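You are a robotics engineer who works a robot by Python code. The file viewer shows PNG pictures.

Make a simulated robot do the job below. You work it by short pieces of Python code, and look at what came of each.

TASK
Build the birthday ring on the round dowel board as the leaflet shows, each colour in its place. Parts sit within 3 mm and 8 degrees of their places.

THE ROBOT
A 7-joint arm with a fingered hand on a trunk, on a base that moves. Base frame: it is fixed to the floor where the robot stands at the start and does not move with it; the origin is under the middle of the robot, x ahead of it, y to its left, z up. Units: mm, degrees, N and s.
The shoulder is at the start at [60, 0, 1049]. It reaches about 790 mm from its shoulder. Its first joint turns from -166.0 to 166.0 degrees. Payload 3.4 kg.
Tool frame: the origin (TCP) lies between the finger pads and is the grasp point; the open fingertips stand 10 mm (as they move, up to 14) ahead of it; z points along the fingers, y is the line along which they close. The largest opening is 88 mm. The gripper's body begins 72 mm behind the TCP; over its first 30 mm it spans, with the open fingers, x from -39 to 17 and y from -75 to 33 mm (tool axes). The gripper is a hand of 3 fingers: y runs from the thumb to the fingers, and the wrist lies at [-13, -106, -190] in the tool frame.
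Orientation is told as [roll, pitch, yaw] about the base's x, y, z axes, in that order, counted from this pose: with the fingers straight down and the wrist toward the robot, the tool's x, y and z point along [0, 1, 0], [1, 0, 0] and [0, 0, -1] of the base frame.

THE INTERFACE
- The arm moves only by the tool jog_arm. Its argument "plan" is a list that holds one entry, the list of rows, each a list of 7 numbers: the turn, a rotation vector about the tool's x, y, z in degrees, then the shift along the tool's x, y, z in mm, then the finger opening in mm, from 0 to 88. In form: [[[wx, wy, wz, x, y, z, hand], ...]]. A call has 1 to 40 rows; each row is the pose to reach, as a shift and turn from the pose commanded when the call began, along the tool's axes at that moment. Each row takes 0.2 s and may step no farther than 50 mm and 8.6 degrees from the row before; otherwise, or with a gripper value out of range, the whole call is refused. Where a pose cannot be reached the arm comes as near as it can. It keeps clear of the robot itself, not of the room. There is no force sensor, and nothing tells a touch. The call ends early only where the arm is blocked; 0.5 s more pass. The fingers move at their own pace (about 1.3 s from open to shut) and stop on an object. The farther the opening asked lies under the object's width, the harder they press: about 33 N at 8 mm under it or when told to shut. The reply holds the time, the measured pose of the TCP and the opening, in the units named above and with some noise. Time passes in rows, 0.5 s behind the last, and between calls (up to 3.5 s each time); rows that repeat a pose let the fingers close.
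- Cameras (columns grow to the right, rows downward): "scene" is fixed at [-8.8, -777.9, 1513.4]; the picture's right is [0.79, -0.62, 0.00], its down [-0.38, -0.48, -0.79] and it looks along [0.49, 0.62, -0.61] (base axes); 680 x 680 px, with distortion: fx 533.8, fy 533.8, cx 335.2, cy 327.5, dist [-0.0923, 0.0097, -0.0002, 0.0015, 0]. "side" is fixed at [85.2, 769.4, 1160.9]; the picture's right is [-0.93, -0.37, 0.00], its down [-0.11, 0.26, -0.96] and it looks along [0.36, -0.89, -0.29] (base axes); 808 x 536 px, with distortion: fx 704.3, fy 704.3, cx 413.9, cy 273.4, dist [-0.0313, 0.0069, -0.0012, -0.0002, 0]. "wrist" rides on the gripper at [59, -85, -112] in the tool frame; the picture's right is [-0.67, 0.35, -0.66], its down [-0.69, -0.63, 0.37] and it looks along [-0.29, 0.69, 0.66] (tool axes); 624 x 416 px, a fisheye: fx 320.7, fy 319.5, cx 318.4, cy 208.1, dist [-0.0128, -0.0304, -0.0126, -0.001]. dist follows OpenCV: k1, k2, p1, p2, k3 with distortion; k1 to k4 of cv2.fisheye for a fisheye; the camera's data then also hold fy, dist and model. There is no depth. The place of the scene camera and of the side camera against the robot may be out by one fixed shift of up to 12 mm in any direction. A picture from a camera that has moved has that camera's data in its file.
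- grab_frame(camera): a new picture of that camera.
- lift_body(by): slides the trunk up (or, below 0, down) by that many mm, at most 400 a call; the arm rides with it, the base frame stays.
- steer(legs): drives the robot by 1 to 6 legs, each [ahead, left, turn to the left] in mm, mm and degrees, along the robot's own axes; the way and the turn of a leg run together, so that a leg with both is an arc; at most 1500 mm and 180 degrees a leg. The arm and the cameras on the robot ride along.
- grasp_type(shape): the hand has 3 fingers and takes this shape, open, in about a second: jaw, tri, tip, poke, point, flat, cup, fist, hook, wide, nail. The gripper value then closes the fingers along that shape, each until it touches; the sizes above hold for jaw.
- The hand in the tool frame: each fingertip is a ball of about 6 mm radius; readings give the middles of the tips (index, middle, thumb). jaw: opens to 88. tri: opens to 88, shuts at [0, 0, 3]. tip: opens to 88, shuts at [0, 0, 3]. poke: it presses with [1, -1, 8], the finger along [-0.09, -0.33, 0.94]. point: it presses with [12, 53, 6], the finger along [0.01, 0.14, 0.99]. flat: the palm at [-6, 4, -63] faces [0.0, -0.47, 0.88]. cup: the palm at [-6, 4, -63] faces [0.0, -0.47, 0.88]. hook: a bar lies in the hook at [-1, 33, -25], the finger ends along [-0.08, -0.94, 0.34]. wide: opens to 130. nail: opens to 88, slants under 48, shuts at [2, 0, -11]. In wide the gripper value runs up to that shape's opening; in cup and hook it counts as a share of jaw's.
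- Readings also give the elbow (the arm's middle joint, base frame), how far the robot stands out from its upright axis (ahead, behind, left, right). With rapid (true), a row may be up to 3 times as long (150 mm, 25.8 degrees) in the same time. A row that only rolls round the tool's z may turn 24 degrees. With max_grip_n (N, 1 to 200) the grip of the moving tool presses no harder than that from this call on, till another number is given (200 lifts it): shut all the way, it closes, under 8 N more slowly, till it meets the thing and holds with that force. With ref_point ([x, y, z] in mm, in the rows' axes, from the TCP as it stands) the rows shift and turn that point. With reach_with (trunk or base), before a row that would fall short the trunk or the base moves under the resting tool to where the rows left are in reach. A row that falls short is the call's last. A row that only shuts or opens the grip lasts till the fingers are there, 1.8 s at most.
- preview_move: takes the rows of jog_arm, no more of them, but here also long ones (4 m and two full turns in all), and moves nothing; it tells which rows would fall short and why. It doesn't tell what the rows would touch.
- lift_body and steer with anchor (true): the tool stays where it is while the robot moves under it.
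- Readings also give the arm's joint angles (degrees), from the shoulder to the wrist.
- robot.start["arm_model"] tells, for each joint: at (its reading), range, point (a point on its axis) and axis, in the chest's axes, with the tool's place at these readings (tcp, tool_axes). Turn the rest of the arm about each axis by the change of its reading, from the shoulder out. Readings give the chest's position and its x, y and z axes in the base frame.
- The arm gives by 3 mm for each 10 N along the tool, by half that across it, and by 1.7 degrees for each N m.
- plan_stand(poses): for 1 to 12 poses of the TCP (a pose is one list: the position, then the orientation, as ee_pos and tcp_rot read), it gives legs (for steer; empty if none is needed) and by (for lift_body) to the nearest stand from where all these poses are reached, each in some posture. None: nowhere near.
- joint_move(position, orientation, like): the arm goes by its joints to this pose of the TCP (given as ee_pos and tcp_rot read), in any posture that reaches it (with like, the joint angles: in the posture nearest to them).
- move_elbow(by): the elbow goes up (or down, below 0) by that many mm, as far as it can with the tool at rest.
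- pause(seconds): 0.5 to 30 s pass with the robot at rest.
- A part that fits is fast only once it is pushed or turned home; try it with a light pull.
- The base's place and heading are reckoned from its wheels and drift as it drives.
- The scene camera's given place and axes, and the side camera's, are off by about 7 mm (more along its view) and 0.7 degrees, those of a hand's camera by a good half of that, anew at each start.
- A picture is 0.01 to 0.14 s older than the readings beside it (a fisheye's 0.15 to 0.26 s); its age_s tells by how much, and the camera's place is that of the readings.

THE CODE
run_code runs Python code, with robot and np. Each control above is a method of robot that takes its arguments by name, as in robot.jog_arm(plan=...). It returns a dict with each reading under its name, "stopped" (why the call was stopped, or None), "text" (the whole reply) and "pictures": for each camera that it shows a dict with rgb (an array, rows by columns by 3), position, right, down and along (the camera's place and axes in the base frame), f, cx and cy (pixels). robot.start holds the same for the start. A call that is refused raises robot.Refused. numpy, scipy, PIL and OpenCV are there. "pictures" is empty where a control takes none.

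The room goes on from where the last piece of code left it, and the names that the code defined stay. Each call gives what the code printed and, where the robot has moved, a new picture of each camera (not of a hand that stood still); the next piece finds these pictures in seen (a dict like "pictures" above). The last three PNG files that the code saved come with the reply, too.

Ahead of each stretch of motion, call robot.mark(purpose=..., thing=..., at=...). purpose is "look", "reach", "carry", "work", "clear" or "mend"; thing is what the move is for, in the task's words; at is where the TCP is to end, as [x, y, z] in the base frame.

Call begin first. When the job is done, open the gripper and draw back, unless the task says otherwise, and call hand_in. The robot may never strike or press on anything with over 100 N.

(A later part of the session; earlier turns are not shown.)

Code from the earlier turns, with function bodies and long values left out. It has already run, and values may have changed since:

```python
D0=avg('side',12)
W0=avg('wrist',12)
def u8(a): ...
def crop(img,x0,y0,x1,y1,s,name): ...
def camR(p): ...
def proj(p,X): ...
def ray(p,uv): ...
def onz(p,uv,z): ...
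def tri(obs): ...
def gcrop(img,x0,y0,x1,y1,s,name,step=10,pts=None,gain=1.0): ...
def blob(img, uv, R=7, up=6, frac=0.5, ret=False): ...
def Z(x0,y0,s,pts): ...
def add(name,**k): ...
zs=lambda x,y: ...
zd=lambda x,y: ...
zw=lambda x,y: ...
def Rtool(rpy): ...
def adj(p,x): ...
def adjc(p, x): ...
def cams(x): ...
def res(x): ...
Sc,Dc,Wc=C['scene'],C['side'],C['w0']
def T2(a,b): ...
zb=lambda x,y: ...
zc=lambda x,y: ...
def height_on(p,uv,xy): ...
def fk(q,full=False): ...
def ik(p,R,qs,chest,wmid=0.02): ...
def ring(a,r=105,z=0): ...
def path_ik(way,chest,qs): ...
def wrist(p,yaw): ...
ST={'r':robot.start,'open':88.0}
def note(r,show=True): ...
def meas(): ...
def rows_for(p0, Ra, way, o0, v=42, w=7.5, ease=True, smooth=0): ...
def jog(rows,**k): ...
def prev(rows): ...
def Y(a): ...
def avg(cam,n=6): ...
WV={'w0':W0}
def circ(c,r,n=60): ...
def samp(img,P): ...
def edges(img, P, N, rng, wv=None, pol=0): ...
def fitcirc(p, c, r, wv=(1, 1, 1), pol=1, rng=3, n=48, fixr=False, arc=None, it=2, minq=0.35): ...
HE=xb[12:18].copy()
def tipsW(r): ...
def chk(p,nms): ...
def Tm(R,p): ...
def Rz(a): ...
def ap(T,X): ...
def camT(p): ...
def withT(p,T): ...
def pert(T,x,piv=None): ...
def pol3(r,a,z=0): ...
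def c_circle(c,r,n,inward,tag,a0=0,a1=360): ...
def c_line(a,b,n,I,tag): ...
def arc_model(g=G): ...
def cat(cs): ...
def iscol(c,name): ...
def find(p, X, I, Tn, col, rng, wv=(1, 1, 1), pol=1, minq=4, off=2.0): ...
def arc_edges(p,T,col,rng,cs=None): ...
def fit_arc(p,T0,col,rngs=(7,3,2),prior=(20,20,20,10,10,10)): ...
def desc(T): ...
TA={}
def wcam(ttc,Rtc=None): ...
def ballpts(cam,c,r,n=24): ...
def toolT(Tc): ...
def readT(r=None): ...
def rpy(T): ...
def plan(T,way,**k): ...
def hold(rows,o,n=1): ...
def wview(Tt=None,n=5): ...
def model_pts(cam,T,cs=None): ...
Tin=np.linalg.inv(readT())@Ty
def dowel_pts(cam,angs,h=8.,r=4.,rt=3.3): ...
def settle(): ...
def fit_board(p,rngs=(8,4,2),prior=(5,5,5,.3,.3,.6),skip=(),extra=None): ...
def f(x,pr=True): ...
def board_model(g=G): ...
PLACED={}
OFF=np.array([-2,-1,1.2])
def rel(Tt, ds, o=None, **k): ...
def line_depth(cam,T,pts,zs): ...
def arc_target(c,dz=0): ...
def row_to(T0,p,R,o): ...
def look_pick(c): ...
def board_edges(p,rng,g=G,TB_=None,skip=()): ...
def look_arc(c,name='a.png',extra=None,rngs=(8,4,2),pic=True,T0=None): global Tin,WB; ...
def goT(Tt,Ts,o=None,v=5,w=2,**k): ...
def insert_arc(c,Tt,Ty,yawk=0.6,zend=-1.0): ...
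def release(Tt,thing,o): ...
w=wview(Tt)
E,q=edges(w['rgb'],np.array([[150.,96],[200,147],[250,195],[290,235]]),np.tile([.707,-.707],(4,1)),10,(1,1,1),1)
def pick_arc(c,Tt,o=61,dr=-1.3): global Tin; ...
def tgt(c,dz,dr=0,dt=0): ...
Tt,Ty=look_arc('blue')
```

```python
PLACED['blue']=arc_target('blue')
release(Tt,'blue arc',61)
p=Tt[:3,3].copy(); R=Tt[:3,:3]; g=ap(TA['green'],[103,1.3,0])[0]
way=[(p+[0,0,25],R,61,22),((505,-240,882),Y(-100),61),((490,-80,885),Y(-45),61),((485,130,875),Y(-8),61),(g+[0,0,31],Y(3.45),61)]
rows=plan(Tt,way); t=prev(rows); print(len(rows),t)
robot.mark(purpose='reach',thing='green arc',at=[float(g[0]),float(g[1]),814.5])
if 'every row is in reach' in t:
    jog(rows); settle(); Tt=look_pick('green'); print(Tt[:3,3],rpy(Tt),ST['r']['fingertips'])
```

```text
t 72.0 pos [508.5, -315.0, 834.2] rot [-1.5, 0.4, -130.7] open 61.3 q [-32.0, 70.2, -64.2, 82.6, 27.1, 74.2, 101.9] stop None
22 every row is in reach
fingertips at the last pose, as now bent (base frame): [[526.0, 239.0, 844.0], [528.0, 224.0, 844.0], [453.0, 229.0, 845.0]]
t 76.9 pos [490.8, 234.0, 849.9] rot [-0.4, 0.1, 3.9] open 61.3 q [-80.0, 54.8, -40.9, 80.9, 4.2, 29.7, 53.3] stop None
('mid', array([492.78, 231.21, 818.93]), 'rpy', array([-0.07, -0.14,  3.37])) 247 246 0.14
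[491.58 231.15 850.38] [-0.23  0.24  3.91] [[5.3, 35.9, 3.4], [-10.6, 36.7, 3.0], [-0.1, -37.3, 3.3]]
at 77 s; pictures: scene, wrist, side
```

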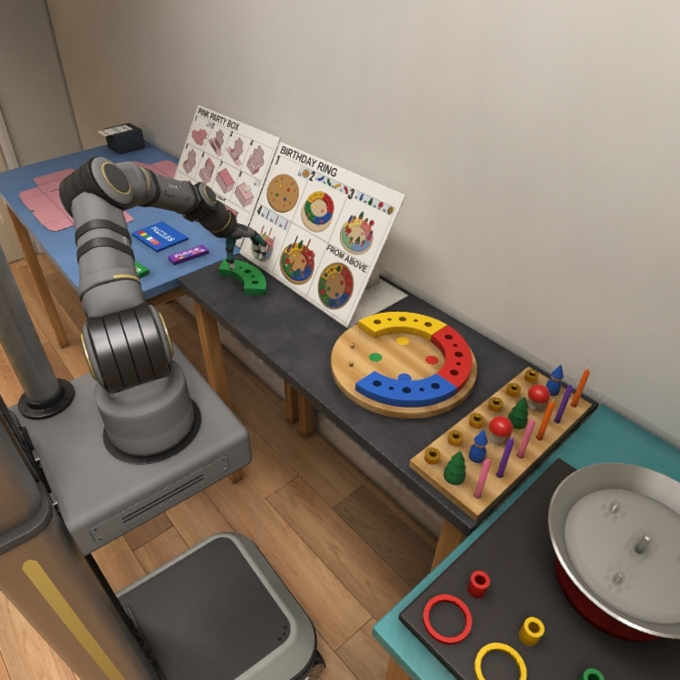

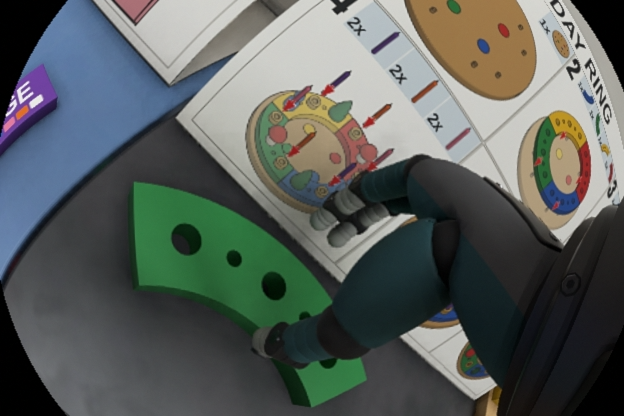

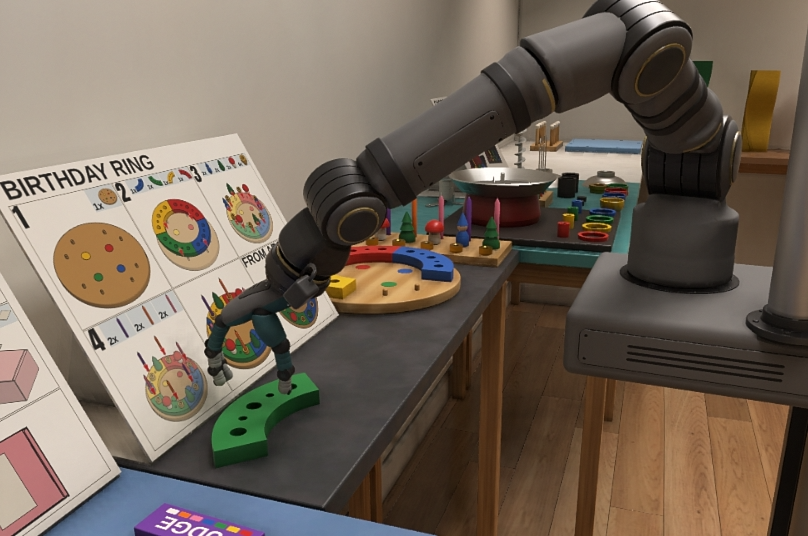

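```python
Tg=pick_arc('green',Tt)
A=tgt('green',25,5); p=Tg[:3,3]
way=[(p+[-3,0,30],Tg[:3,:3],40,20),((470,150,878),Y(22),40),((450,20,885),Y(62),40),((465,-100,878),Y(110),40),(A[:3,3],A[:3,:3],40,30)]
rows=plan(Tg,way); t=prev(rows); print(len(rows),t)
if 'every row is in reach' in t:
    robot.mark(purpose='carry',thing='green arc',at=[*map(float,tgt('green',0)[:3,3])])
    jog(rows); settle(); Tt,Ty=look_arc('green',rngs=(12,6,3,2))
```

```text
t 80.1 pos [493.1, 232.9, 811.7] rot [0.0, -0.3, 3.3] open 39.1 q [-79.5, 59.6, -40.2, 80.7, 5.1, 25.7, 55.8] stop None
[[5.1, 27.2, 3.6], [-9.0, 28.7, 2.8], [0.2, -29.3, 3.7]]
('mid', array([493.13, 229.66, 819.91]), 'rpy', array([-0.13,  0.32,  2.79])) 239 235 [[-0.42  0.9  -5.01]]
22 every row is in reach
fingertips at the last pose, as now bent (base frame): [[462.0, -148.0, 852.0], [471.0, -137.0, 852.0], [509.0, -181.0, 852.0]]
t 85.2 pos [484.8, -161.2, 855.6] rot [0.1, -0.3, 138.8] open 43.0 q [47.1, 69.0, 66.5, 81.7, -30.3, 88.1, -118.6] stop None
board [ 0.25 -1.2   0.76 -0.05  0.09  0.  ] [0.18 0.2  0.28 0.19 0.19 0.07] {'blue': (17, -0.06, 0.17), 'green': (40, -0.15, 0.15), 'rim': (21, -0.01, 0.1)} arc 221 217 0.18
tool [ 483.05 -163.3   857.56] read [484.8, -161.1, 855.6] hole errors (radial,tang,z) [ 8.76  4.38 23.4 ] [ 8.18  4.39 22.39] tilt [ 1.07  0.24 -0.62] in hand [-0.69 -0.15 -4.12]
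at 86 s; pictures: scene, wrist, side, a.png
```

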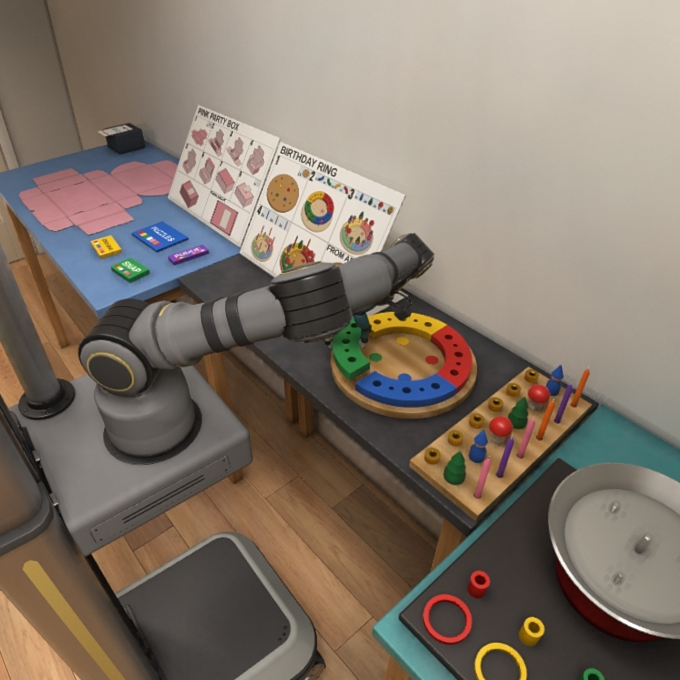

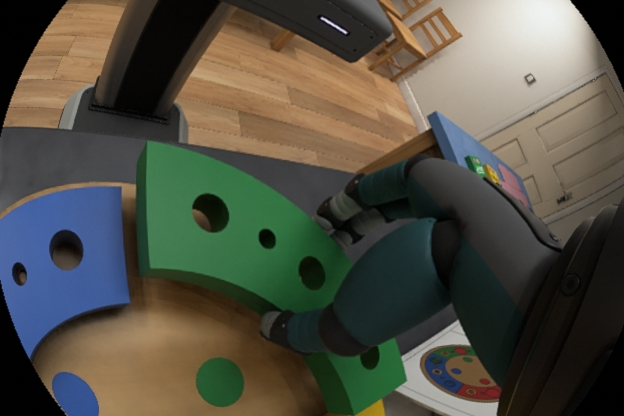

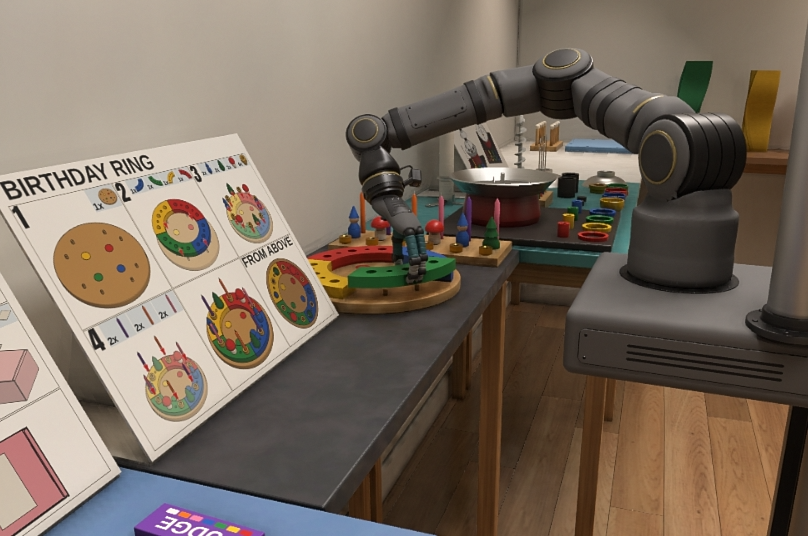

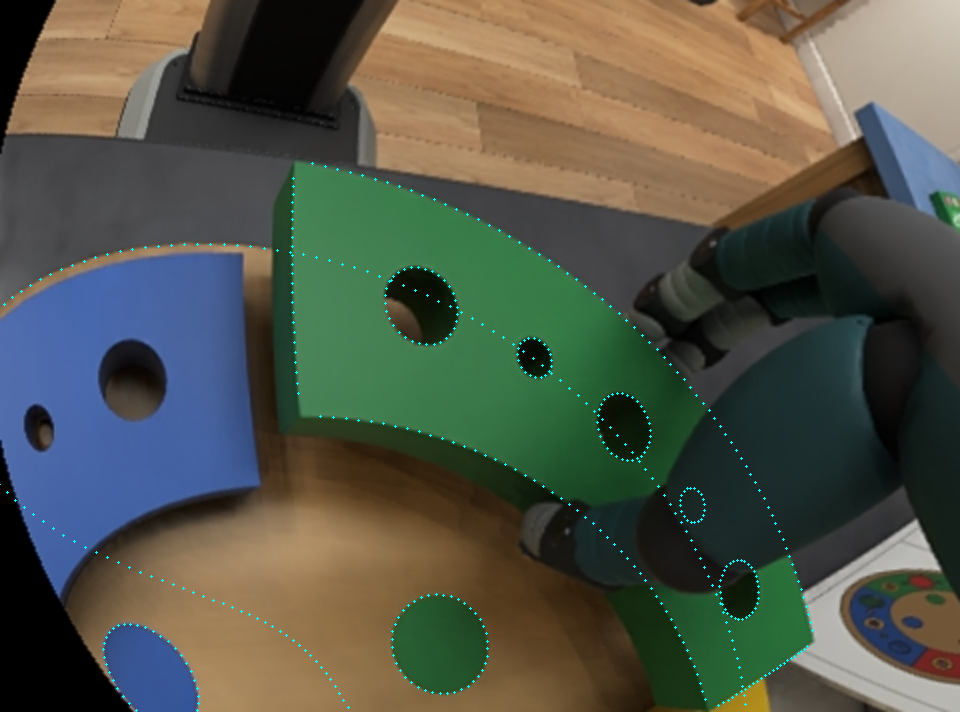

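```python
goT(Tt,[tgt('green',15,5,0),tgt('green',10.5,1.2,0)]); settle()
Tt,Ty=look_arc('green')
```

```text
t 87.0 pos [494.9, -164.1, 842.6] rot [-1.0, -0.3, 139.9] open 43.0 q [45.2, 71.3, 65.3, 78.1, -31.4, 88.5, -121.2] stop None
board [ 0.11 -0.05  0.86 -0.1  -0.03 -0.14] [0.14 0.16 0.26 0.26 0.21 0.06] {'blue': (25, -0.19, 0.19), 'green': (40, -0.22, 0.22), 'rim': (1, -0.15, 0.15)} arc 221 217 0.17
tool [ 493.11 -165.05  844.56] read [495.0, -164.0, 842.5] hole errors (radial,tang,z) [-0.4  -1.29  9.8 ] [ 0.04 -1.29  9.97] tilt [-0.18  0.34  0.46] in hand [-0.61 -0.09 -4.09]
at 88 s; pictures: scene, wrist, side, a.png
```

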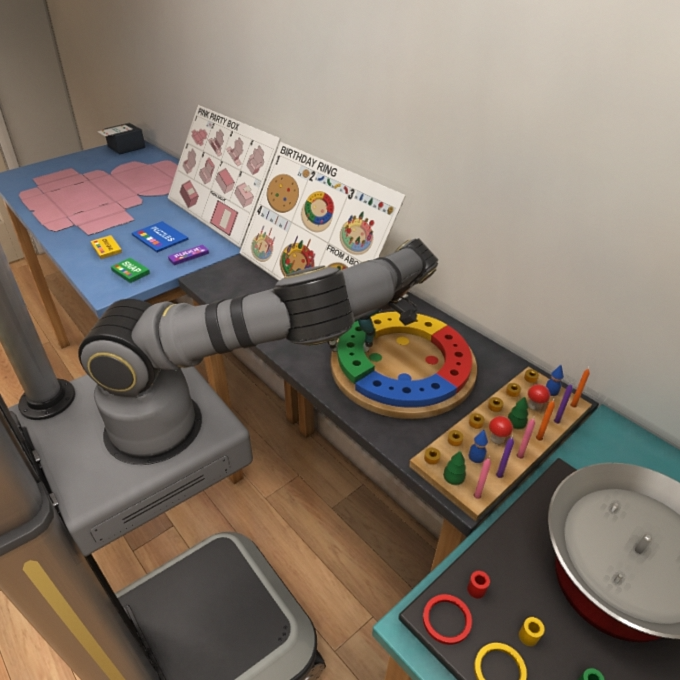

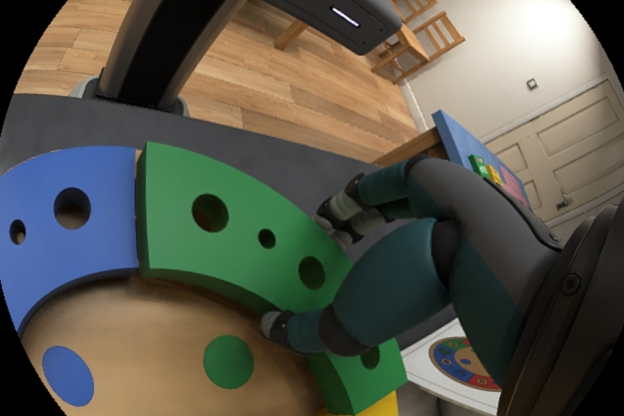

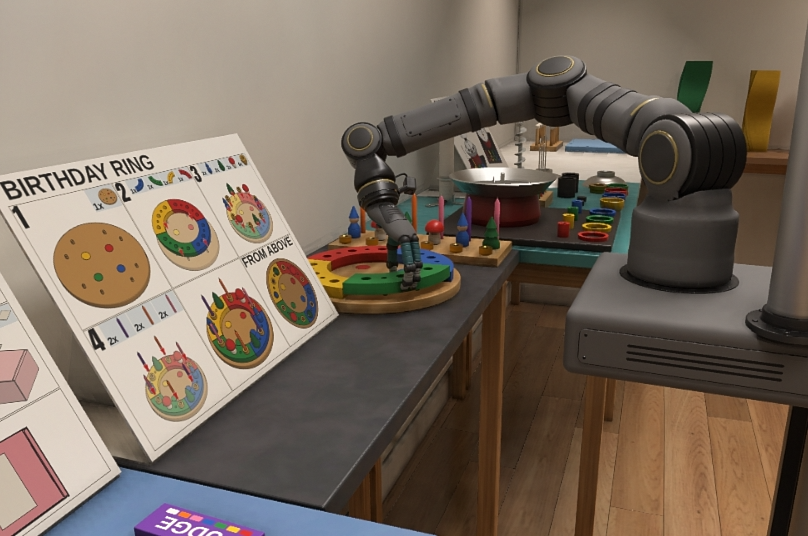

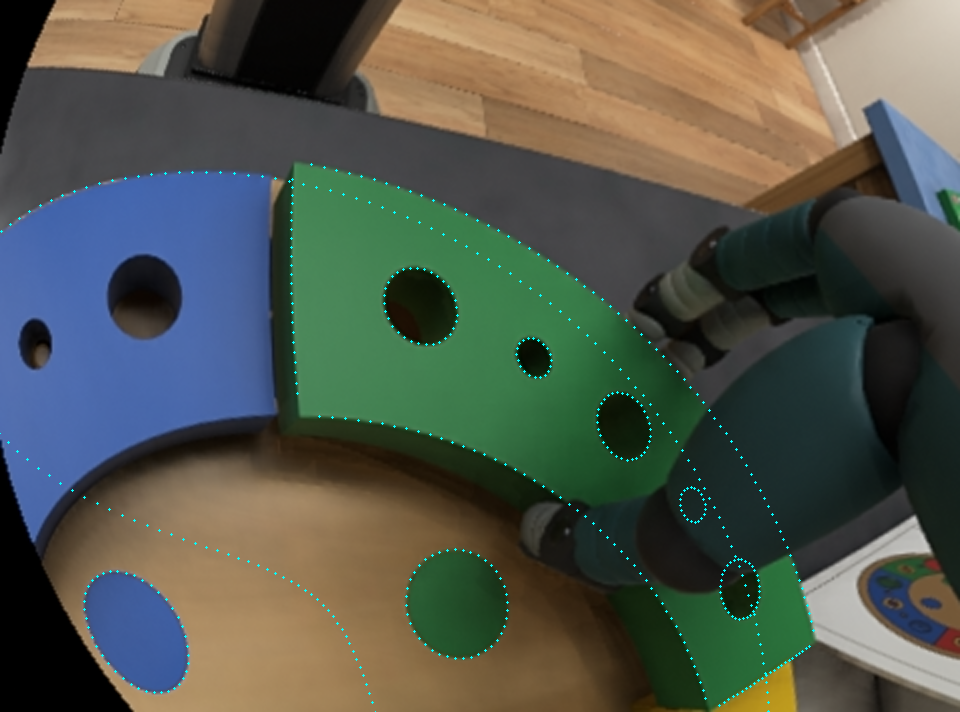

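```python
insert_arc('green',Tt,Ty,yawk=0.7)
Tt,Ty=look_arc('green')
```

```text
t 89.0 pos [495.2, -164.7, 832.4] rot [-0.9, -0.4, 139.3] open 43.2 q [45.4, 72.0, 64.5, 78.7, -31.8, 87.2, -121.3] stop None
board [-1.62 -0.42  0.69  0.11 -0.21 -0.07] [0.16 0.12 0.47 0.3  0.51 0.07] {'blue': (20, -0.13, 0.13), 'green': (34, -0.17, 0.17)} arc 239 235 0.17
tool [ 491.58 -166.22  834.29] read [495.2, -164.8, 832.4] hole errors (radial,tang,z) [ 0.67  0.3  -0.24] [-0.37  0.31 -0.06] tilt [-0.19  0.05 -1.1 ] in hand [-1.01 -0.21 -4.34]
at 90 s; pictures: scene, wrist, side, a.png
```

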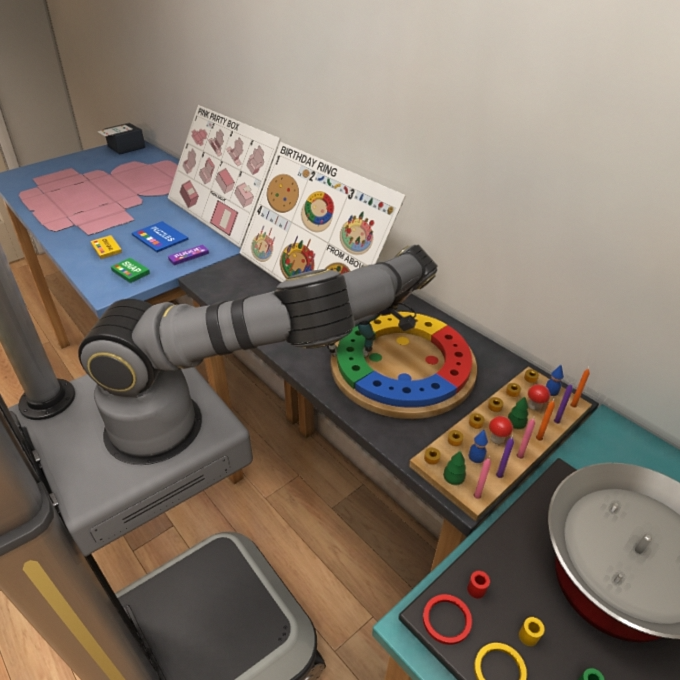

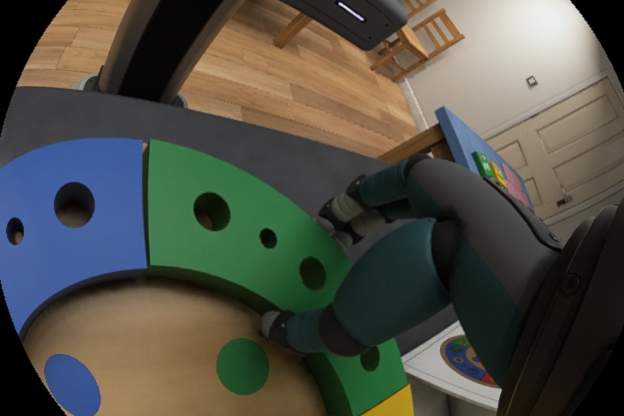

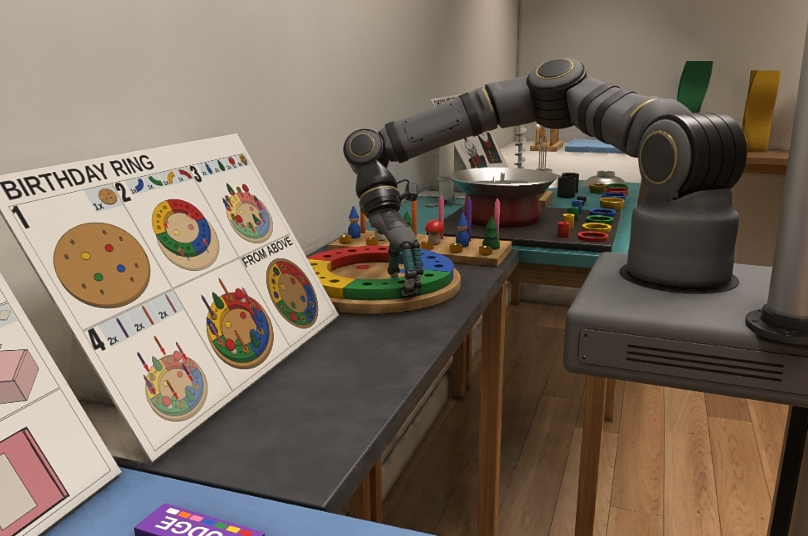

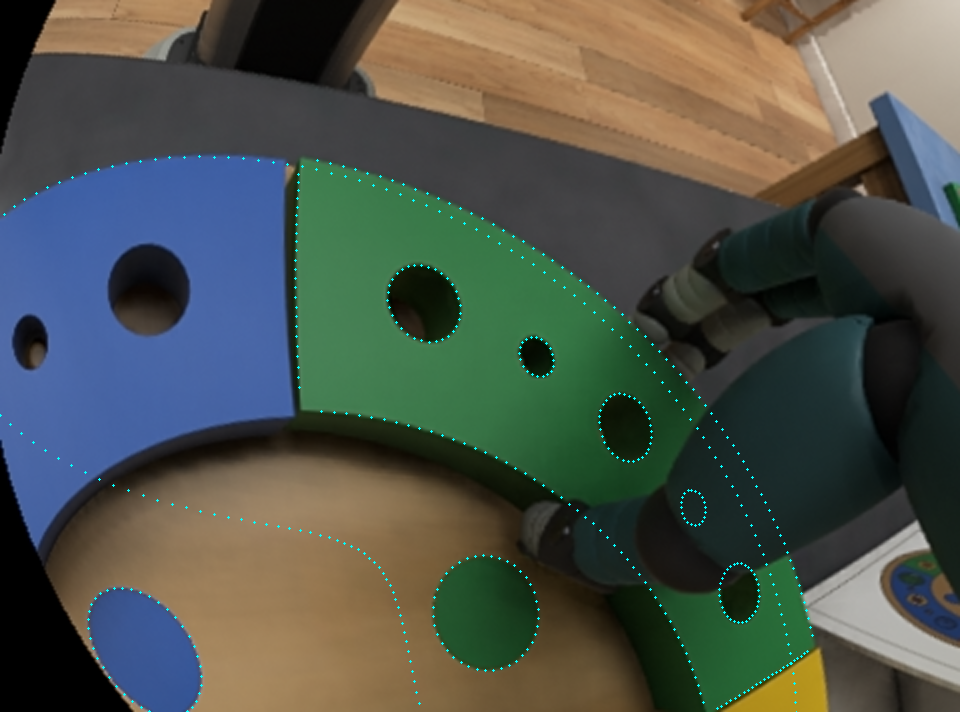

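```python
PLACED['green']=arc_target('green')
R=Rz(0.9)@Tt[:3,:3]; p=Tt[:3,3]+Rz(138.5)@np.array([-.1,-.2,0])
robot.mark(purpose='clear',thing='green arc',at=[492,-166,860])
jog([row_to(Tt,p,R,40),row_to(Tt,p,R,61)]); Tt=Tm(R,p)
s1=WV['stand1']
hp=[(442.28,-438.71),(499.02,-435.93),(556.28,-432.08),(612.54,-427.72),(667.85,-423.89),(724.95,-421.68)]
for k in('stand1','stand2'):
  for i in range(4):
    o=fitcirc(WV[k],[*hp[i],831],12,wv=None,rng=5,it=3); o2=fitcirc(WV[k],[*hp[i],831],5.5,wv=(1,1,0),rng=4,it=3); print(k,i,o,o2)
gcrop(s1['rgb'],50,0,350,150,5,'a.png',gain=1.2)
```

```text
t 90.8 pos [494.3, -165.6, 832.1] rot [-1.0, -0.4, 140.2] open 61.4 q [45.0, 72.3, 64.3, 78.1, -32.1, 87.6, -122.0] stop None
stand1 0 (array([ 440.14, -440.92,  831.  ]), np.float64(12.581133229551023), 0.1828940576667794, 0.7916666666666666) (array([ 440.87, -440.03,  831.  ]), np.float64(5.2133720841698805), 0.20826617224116903, 0.6458333333333334)
stand1 1 (array([ 499.36, -435.11,  831.  ]), np.float64(9.145043878823875), 0.21562274513074273, 0.3333333333333333) (array([ 497.46, -438.44,  831.  ]), np.float64(6.265525599988214), 0.13297493853853412, 0.875)
stand1 2 (array([ 555.2 , -434.49,  831.  ]), np.float64(12.528788612018404), 0.11824755401460045, 0.7916666666666666) (array([ 555.17, -434.63,  831.  ]), np.float64(6.453048047696967), 0.06366755502646419, 0.875)
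stand1 3 (array([ 612.38, -429.91,  831.  ]), np.float64(12.569565069157061), 0.11273800837651453, 0.8333333333333334) (array([ 612.26, -428.74,  831.  ]), np.float64(5.29698866526907), 0.15746512243752042, 0.8125)
stand2 0 (array([ 440.11, -440.64,  831.  ]), np.float64(12.557884426499704), 0.1948874389355699, 0.8541666666666666) (array([ 441.43, -439.45,  831.  ]), np.float64(4.880143732422175), 0.251563167320931, 0.7916666666666666)
stand2 1 (array([ 497.39, -438.05,  831.  ]), np.float64(12.551190130161213), 0.16283657470578905, 0.8541666666666666) (array([ 498.21, -436.9 ,  831.  ]), np.float64(5.0992165528229085), 0.23440168223234284, 0.8333333333333334)
stand2 2 (array([ 555.1 , -434.44,  831.  ]), np.float64(12.5886116223908), 0.1451247200986461, 0.8125) (array([ 555.03, -434.62,  831.  ]), np.float64(6.519980984547513), 0.07013131658355805, 0.8541666666666666)
stand2 3 (array([ 612.26, -429.89,  831.  ]), np.float64(12.57612370822789), 0.08392183680661867, 0.75) (array([ 612.16, -428.63,  831.  ]), np.float64(5.287242458017963), 0.13706901894739754, 0.8541666666666666)
at 91 s; pictures: scene, wrist, side, a.png
```

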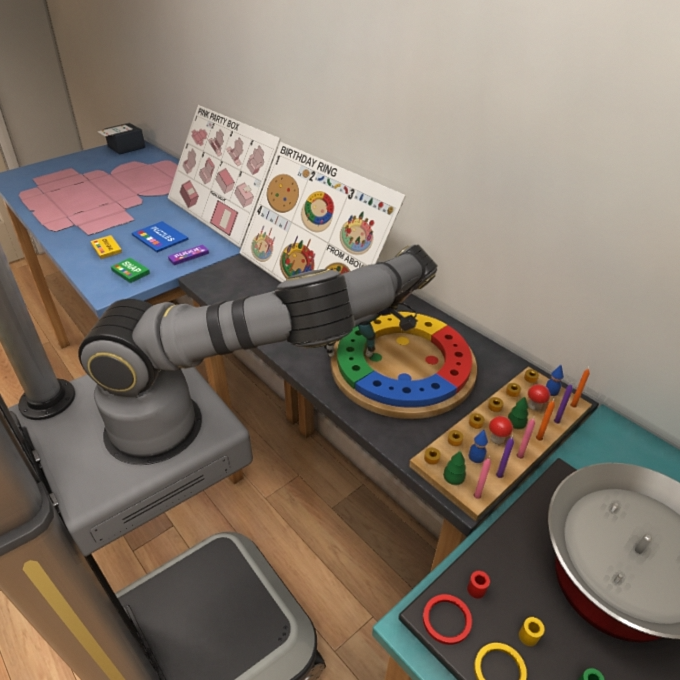

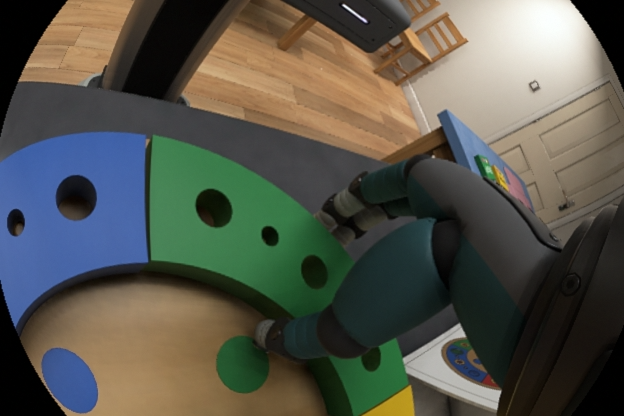

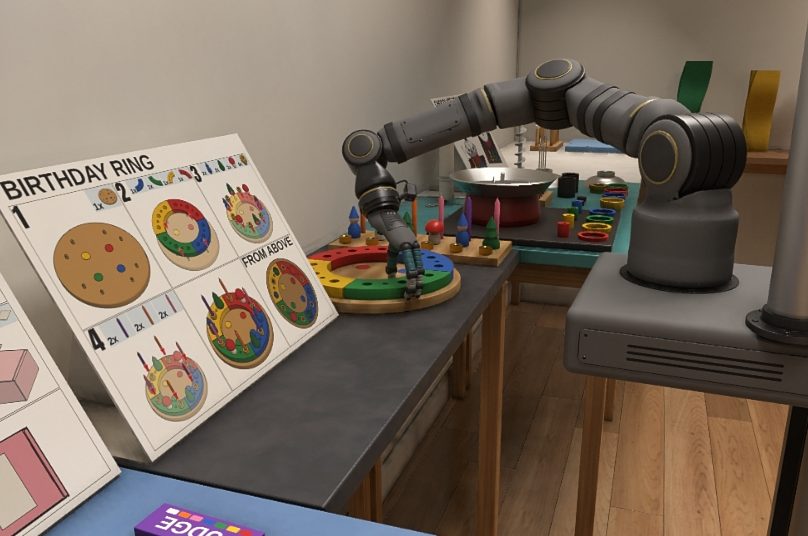

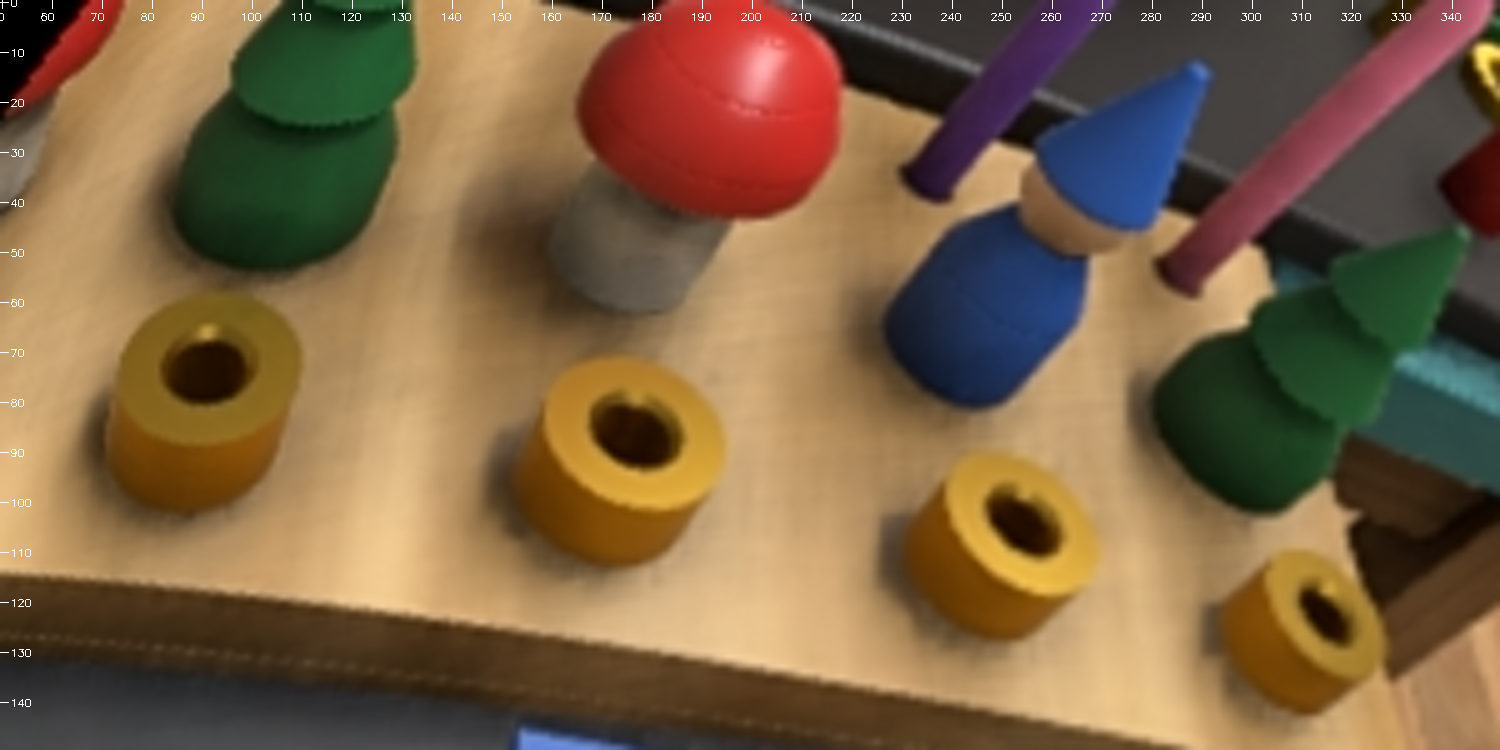

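```python
ZT=832.0
hc=[]
for i in range(4):
    c=np.array([[440.1,-440.8],[497.4,-438.05],[555.15,-434.45],[612.3,-429.9]][i])
    o=[fitcirc(WV[k],[*c,ZT],12.5,wv=None,rng=2.5,it=3) for k in('stand1','stand2')]; hc.append(np.mean([q[0] for q in o],0)); print(i,hc[-1],[round(q[1],2) for q in o])
hc=np.array(hc)
UX=Rz(3.5)@[1,0,0]; UY=Rz(3.5)@[0,1,0]
o0=np.mean([hc[i]-57*i*UX for i in range(4)],0); print(o0,[hc[i]-57*i*UX-o0 for i in range(4)])
ZS=818.0
def slot(row,i,z=None): return np.r_[(o0+57*i*UX-UY*[0,45.3,91][row])[:2],ZS if z is None else z]
PROF={'holder':[(0,12.5),(14,12.5),(14,6.5)],
'gnome':[(0,12),(17,12),(29,7.5),(38,9.5),(44,10),(66,1)],
'mush':[(0,11),(14,11),(24,8),(24,18),(27,18),(37,13),(44,3)],
'tree':[(0,16),(10,16),(26,10),(26,13.5),(44,7),(44,10),(63,1)],
'candle':[(0,5),(82,5),(89,2)]}
ROW1=['tree','gnome','mush','tree','mush','gnome']
def rev_pts(cam,T,prof,n=40): return np.vstack([proj(cam,ap(T,circ([0,0,z],r,n))) for z,r in prof])
def all_pts(cam):
    P=[]
    for i in range(6):
        for row,k in enumerate(['holder',ROW1[i],'candle']): P.append(rev_pts(cam,Tm(np.eye(3),slot(row,i)),PROF[k],30 if row<2 else 12))
    return np.vstack(P)
gcrop(s1['rgb'],50,0,350,150,5,'a.png',gain=1.2,pts=all_pts(s1))
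gcrop(D0['rgb'],400,185,510,265,13,'b.png',gain=1.3,pts=all_pts(Dc))
```

```text
0 [ 441.34 -439.69  832.  ] [np.float64(12.49), np.float64(12.46)]
1 [ 498.24 -437.09  832.  ] [np.float64(12.46), np.float64(12.45)]
2 [ 555.51 -433.42  832.  ] [np.float64(12.44), np.float64(12.49)]
3 [ 612.24 -428.89  832.  ] [np.float64(12.48), np.float64(12.48)]
[ 441.49 -439.99  832.  ] [array([-0.15,  0.3 ,  0.  ]), array([-0.14, -0.58,  0.  ]), array([ 0.23, -0.39,  0.  ]), array([0.07, 0.66, 0.  ])]
at 91 s; pictures: a.png, b.png
```

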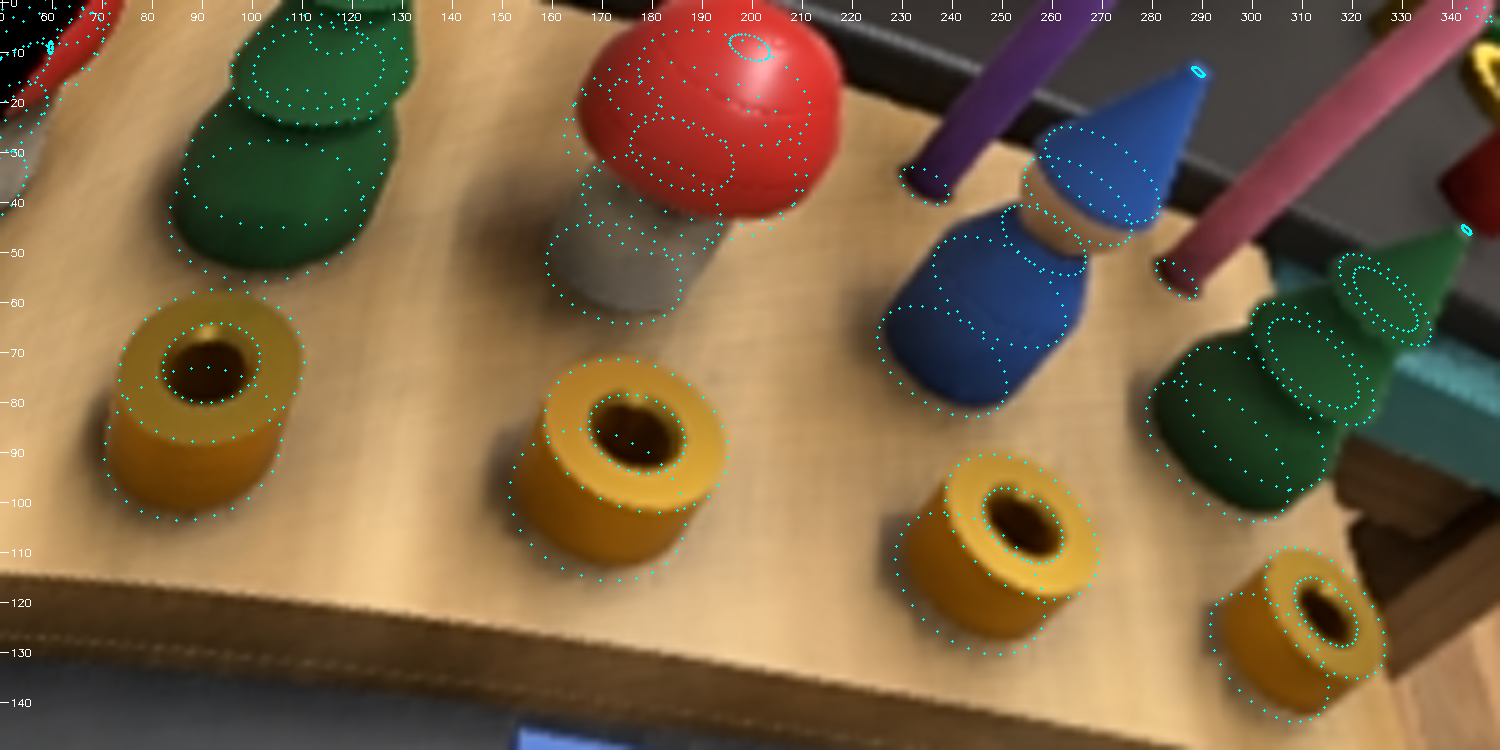

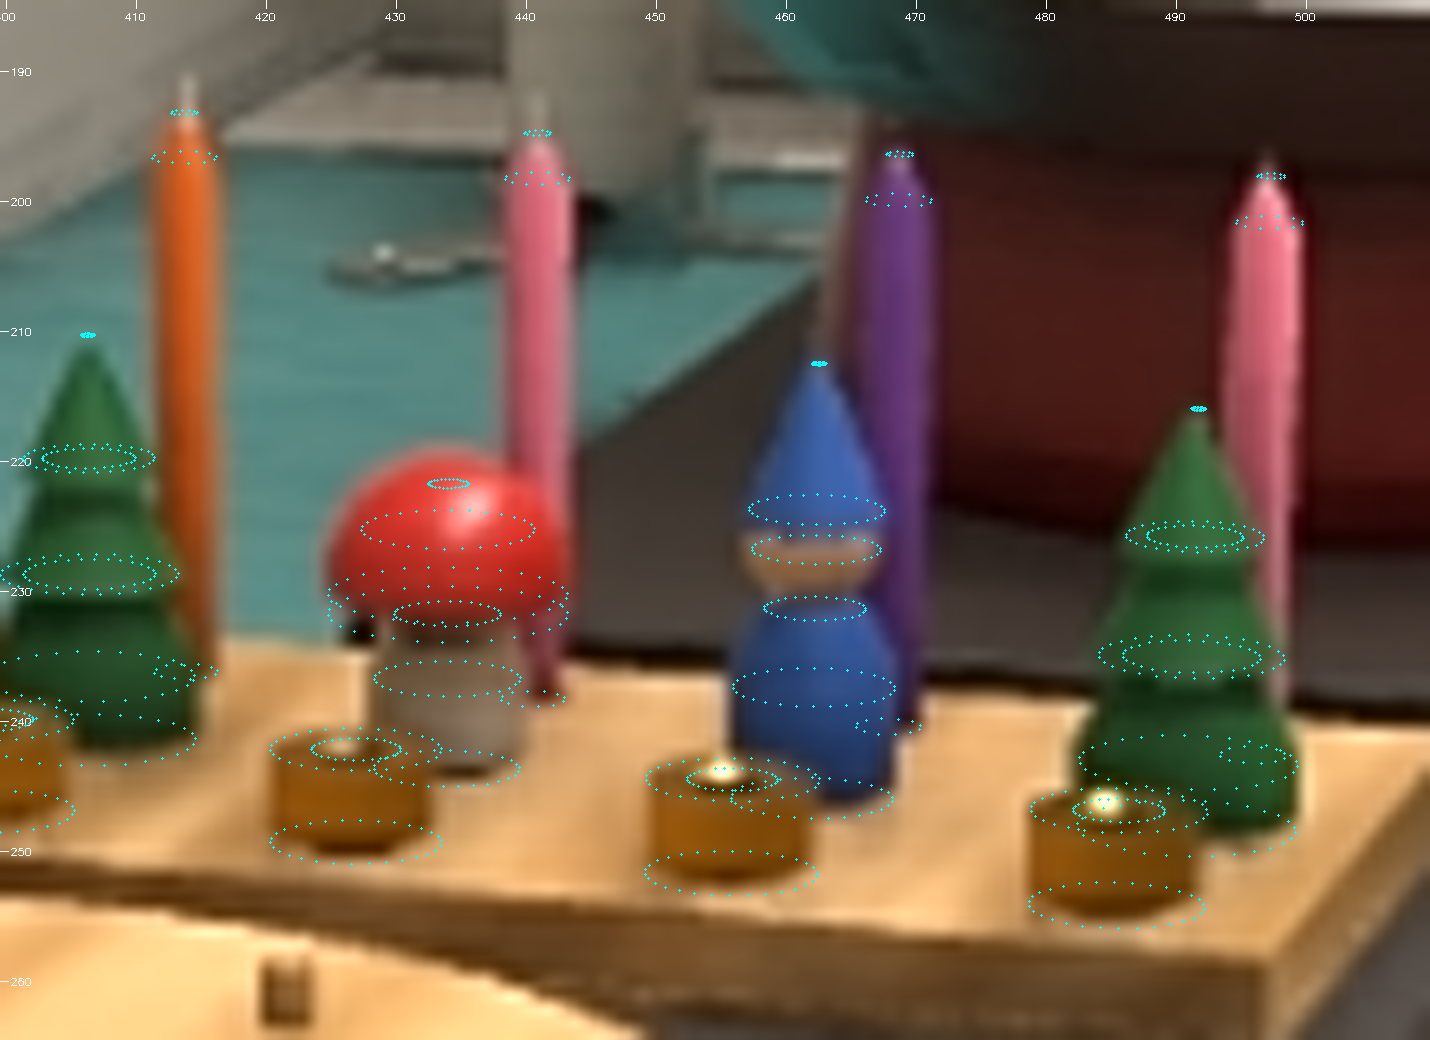

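```python
w1=adjc(WV['w1'],HE)
gcrop(w1['rgb'],0,180,320,416,4,'a.png',step=20,gain=1.3)
print(onz(w1,[(135,331),(136,343),(146,280),(152,284)],0))
print(onz(adjc(W0,HE),[(177,351),(177,359),(184,296),(191,304)],0))
print(onz(w1,[(197,345),(205,318)],790), onz(Sc,[(374,630)],795))
print(ST['r']['text'])
print(onz(Sc,[(272,620),(240,650),(262,590)],100),onz(Sc,[(262,590)],290))
```

```text
[[ 249.59 -588.11    0.  ]
 [ 213.78 -616.17    0.  ]
 [ 438.93 -507.42    0.  ]
 [ 443.49 -535.23    0.  ]]
[[ 245.87 -592.86    0.  ]
 [ 218.39 -609.34    0.  ]
 [ 448.96 -496.1     0.  ]
 [ 441.51 -537.65    0.  ]]
[[ 191.17 -582.02  790.  ]
 [ 231.99 -570.76  790.  ]] [[ 202.74 -577.89  795.  ]]
t: 90.8
ee_pos: [494.3, -165.6, 832.1]
tcp_rot: [-1.0, -0.4, 140.2]
opening: 61.4
shape: jaw
fingertips: [[4.8, 36.9, 2.7], [-10.0, 35.7, 3.9], [0.0, -37.2, 3.7]]
joint angles: [45.0, 72.3, 64.3, 78.1, -32.1, 87.6, -122.0]
elbow: [302.4, -324.4, 1112.3]
joints allow a turn about the tool's z of: [360.0, -70.0]
trunk travel left (down, up): [-522.0, 68.0]
robot x, y, heading: [39.5, -170.3, 0.7]
stands out: [596.0, 259.0, 271.0, 272.0]
chest position: [40.4, -170.4, 1048.1]
chest axes: [[1.0, 0.0083, 0.0], [-0.0083, 1.0, -0.0002], [0.0, 0.0002, 1.0]]
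[[ 220.37 -213.54  100.  ]
 [ 116.38 -228.82  100.  ]
 [ 242.37 -130.57  100.  ]] [[ 208.16 -216.88  290.  ]]
at 91 s; pictures: a.png
```

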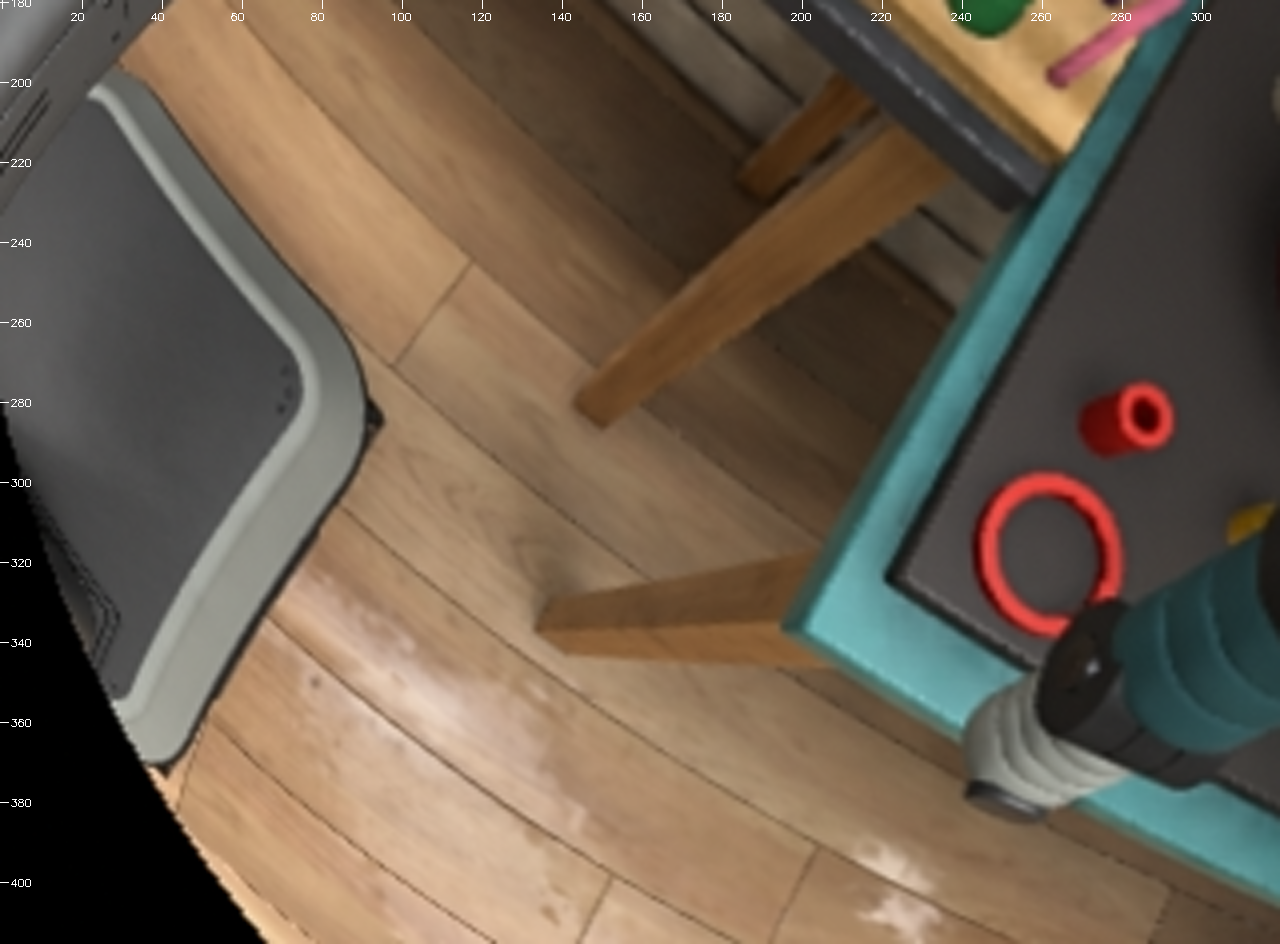

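```python
p=Tt[:3,3].copy(); R=Tt[:3,:3]; g=slot(0,3)
way=[(p+[0,0,28],R,61,22),((520,-205,885),Y(95),54),((565,-265,895),Y(40),46),((g[0]-15,g[1]+127,895),Y(3.5),42)]
rows=plan(Tt,way); t=prev(rows); print(len(rows),t)
robot.mark(purpose='reach',thing='candle holder',at=[float(g[0]),float(g[1]),831.0])
if 'every row is in reach' in t:
    jog(rows); settle()
    WV['ring1']=wview(Tm(np.eye(3),OFF)@readT(),8)
    r=note(robot.steer(legs=[[14,-125,0]])); settle(); print(ST['r']['text'])
```

```text
21 every row is in reach
fingertips at the last pose, as now bent (base frame): [[636.0, -294.0, 888.0], [636.0, -309.0, 887.0], [563.0, -304.0, 888.0]]
t 96.1 pos [598.0, -300.8, 892.9] rot [0.0, 0.2, 3.7] open 42.2 q [48.8, 35.4, 34.3, 99.3, -7.9, 16.9, -21.8] stop None
t 98.1 pos [615.4, -422.4, 893.1] rot [0.1, 0.0, 3.9] open 42.2 q [48.9, 35.4, 34.4, 99.3, -7.9, 16.9, -21.8] stop None
t: 98.7
ee_pos: [615.4, -422.2, 893.2]
tcp_rot: [0.0, 0.0, 3.9]
opening: 42.2
shape: jaw
fingertips: [[4.9, 26.0, 3.3], [-8.9, 26.9, 2.5], [0.1, -27.1, 2.9]]
joint angles: [48.9, 35.4, 34.4, 99.3, -7.9, 16.9, -21.8]
elbow: [244.9, -410.7, 1244.6]
trunk travel left (down, up): [-522.0, 68.0]
robot x, y, heading: [54.8, -297.3, 0.9]
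stands out: [614.0, 256.0, 253.0, 253.0]
chest position: [54.3, -296.0, 1048.8]
chest axes: [[0.9999, 0.0126, 0.0002], [-0.0126, 0.9999, -0.0002], [-0.0002, 0.0001, 1.0]]
at 99 s; pictures: scene, wrist, side
```

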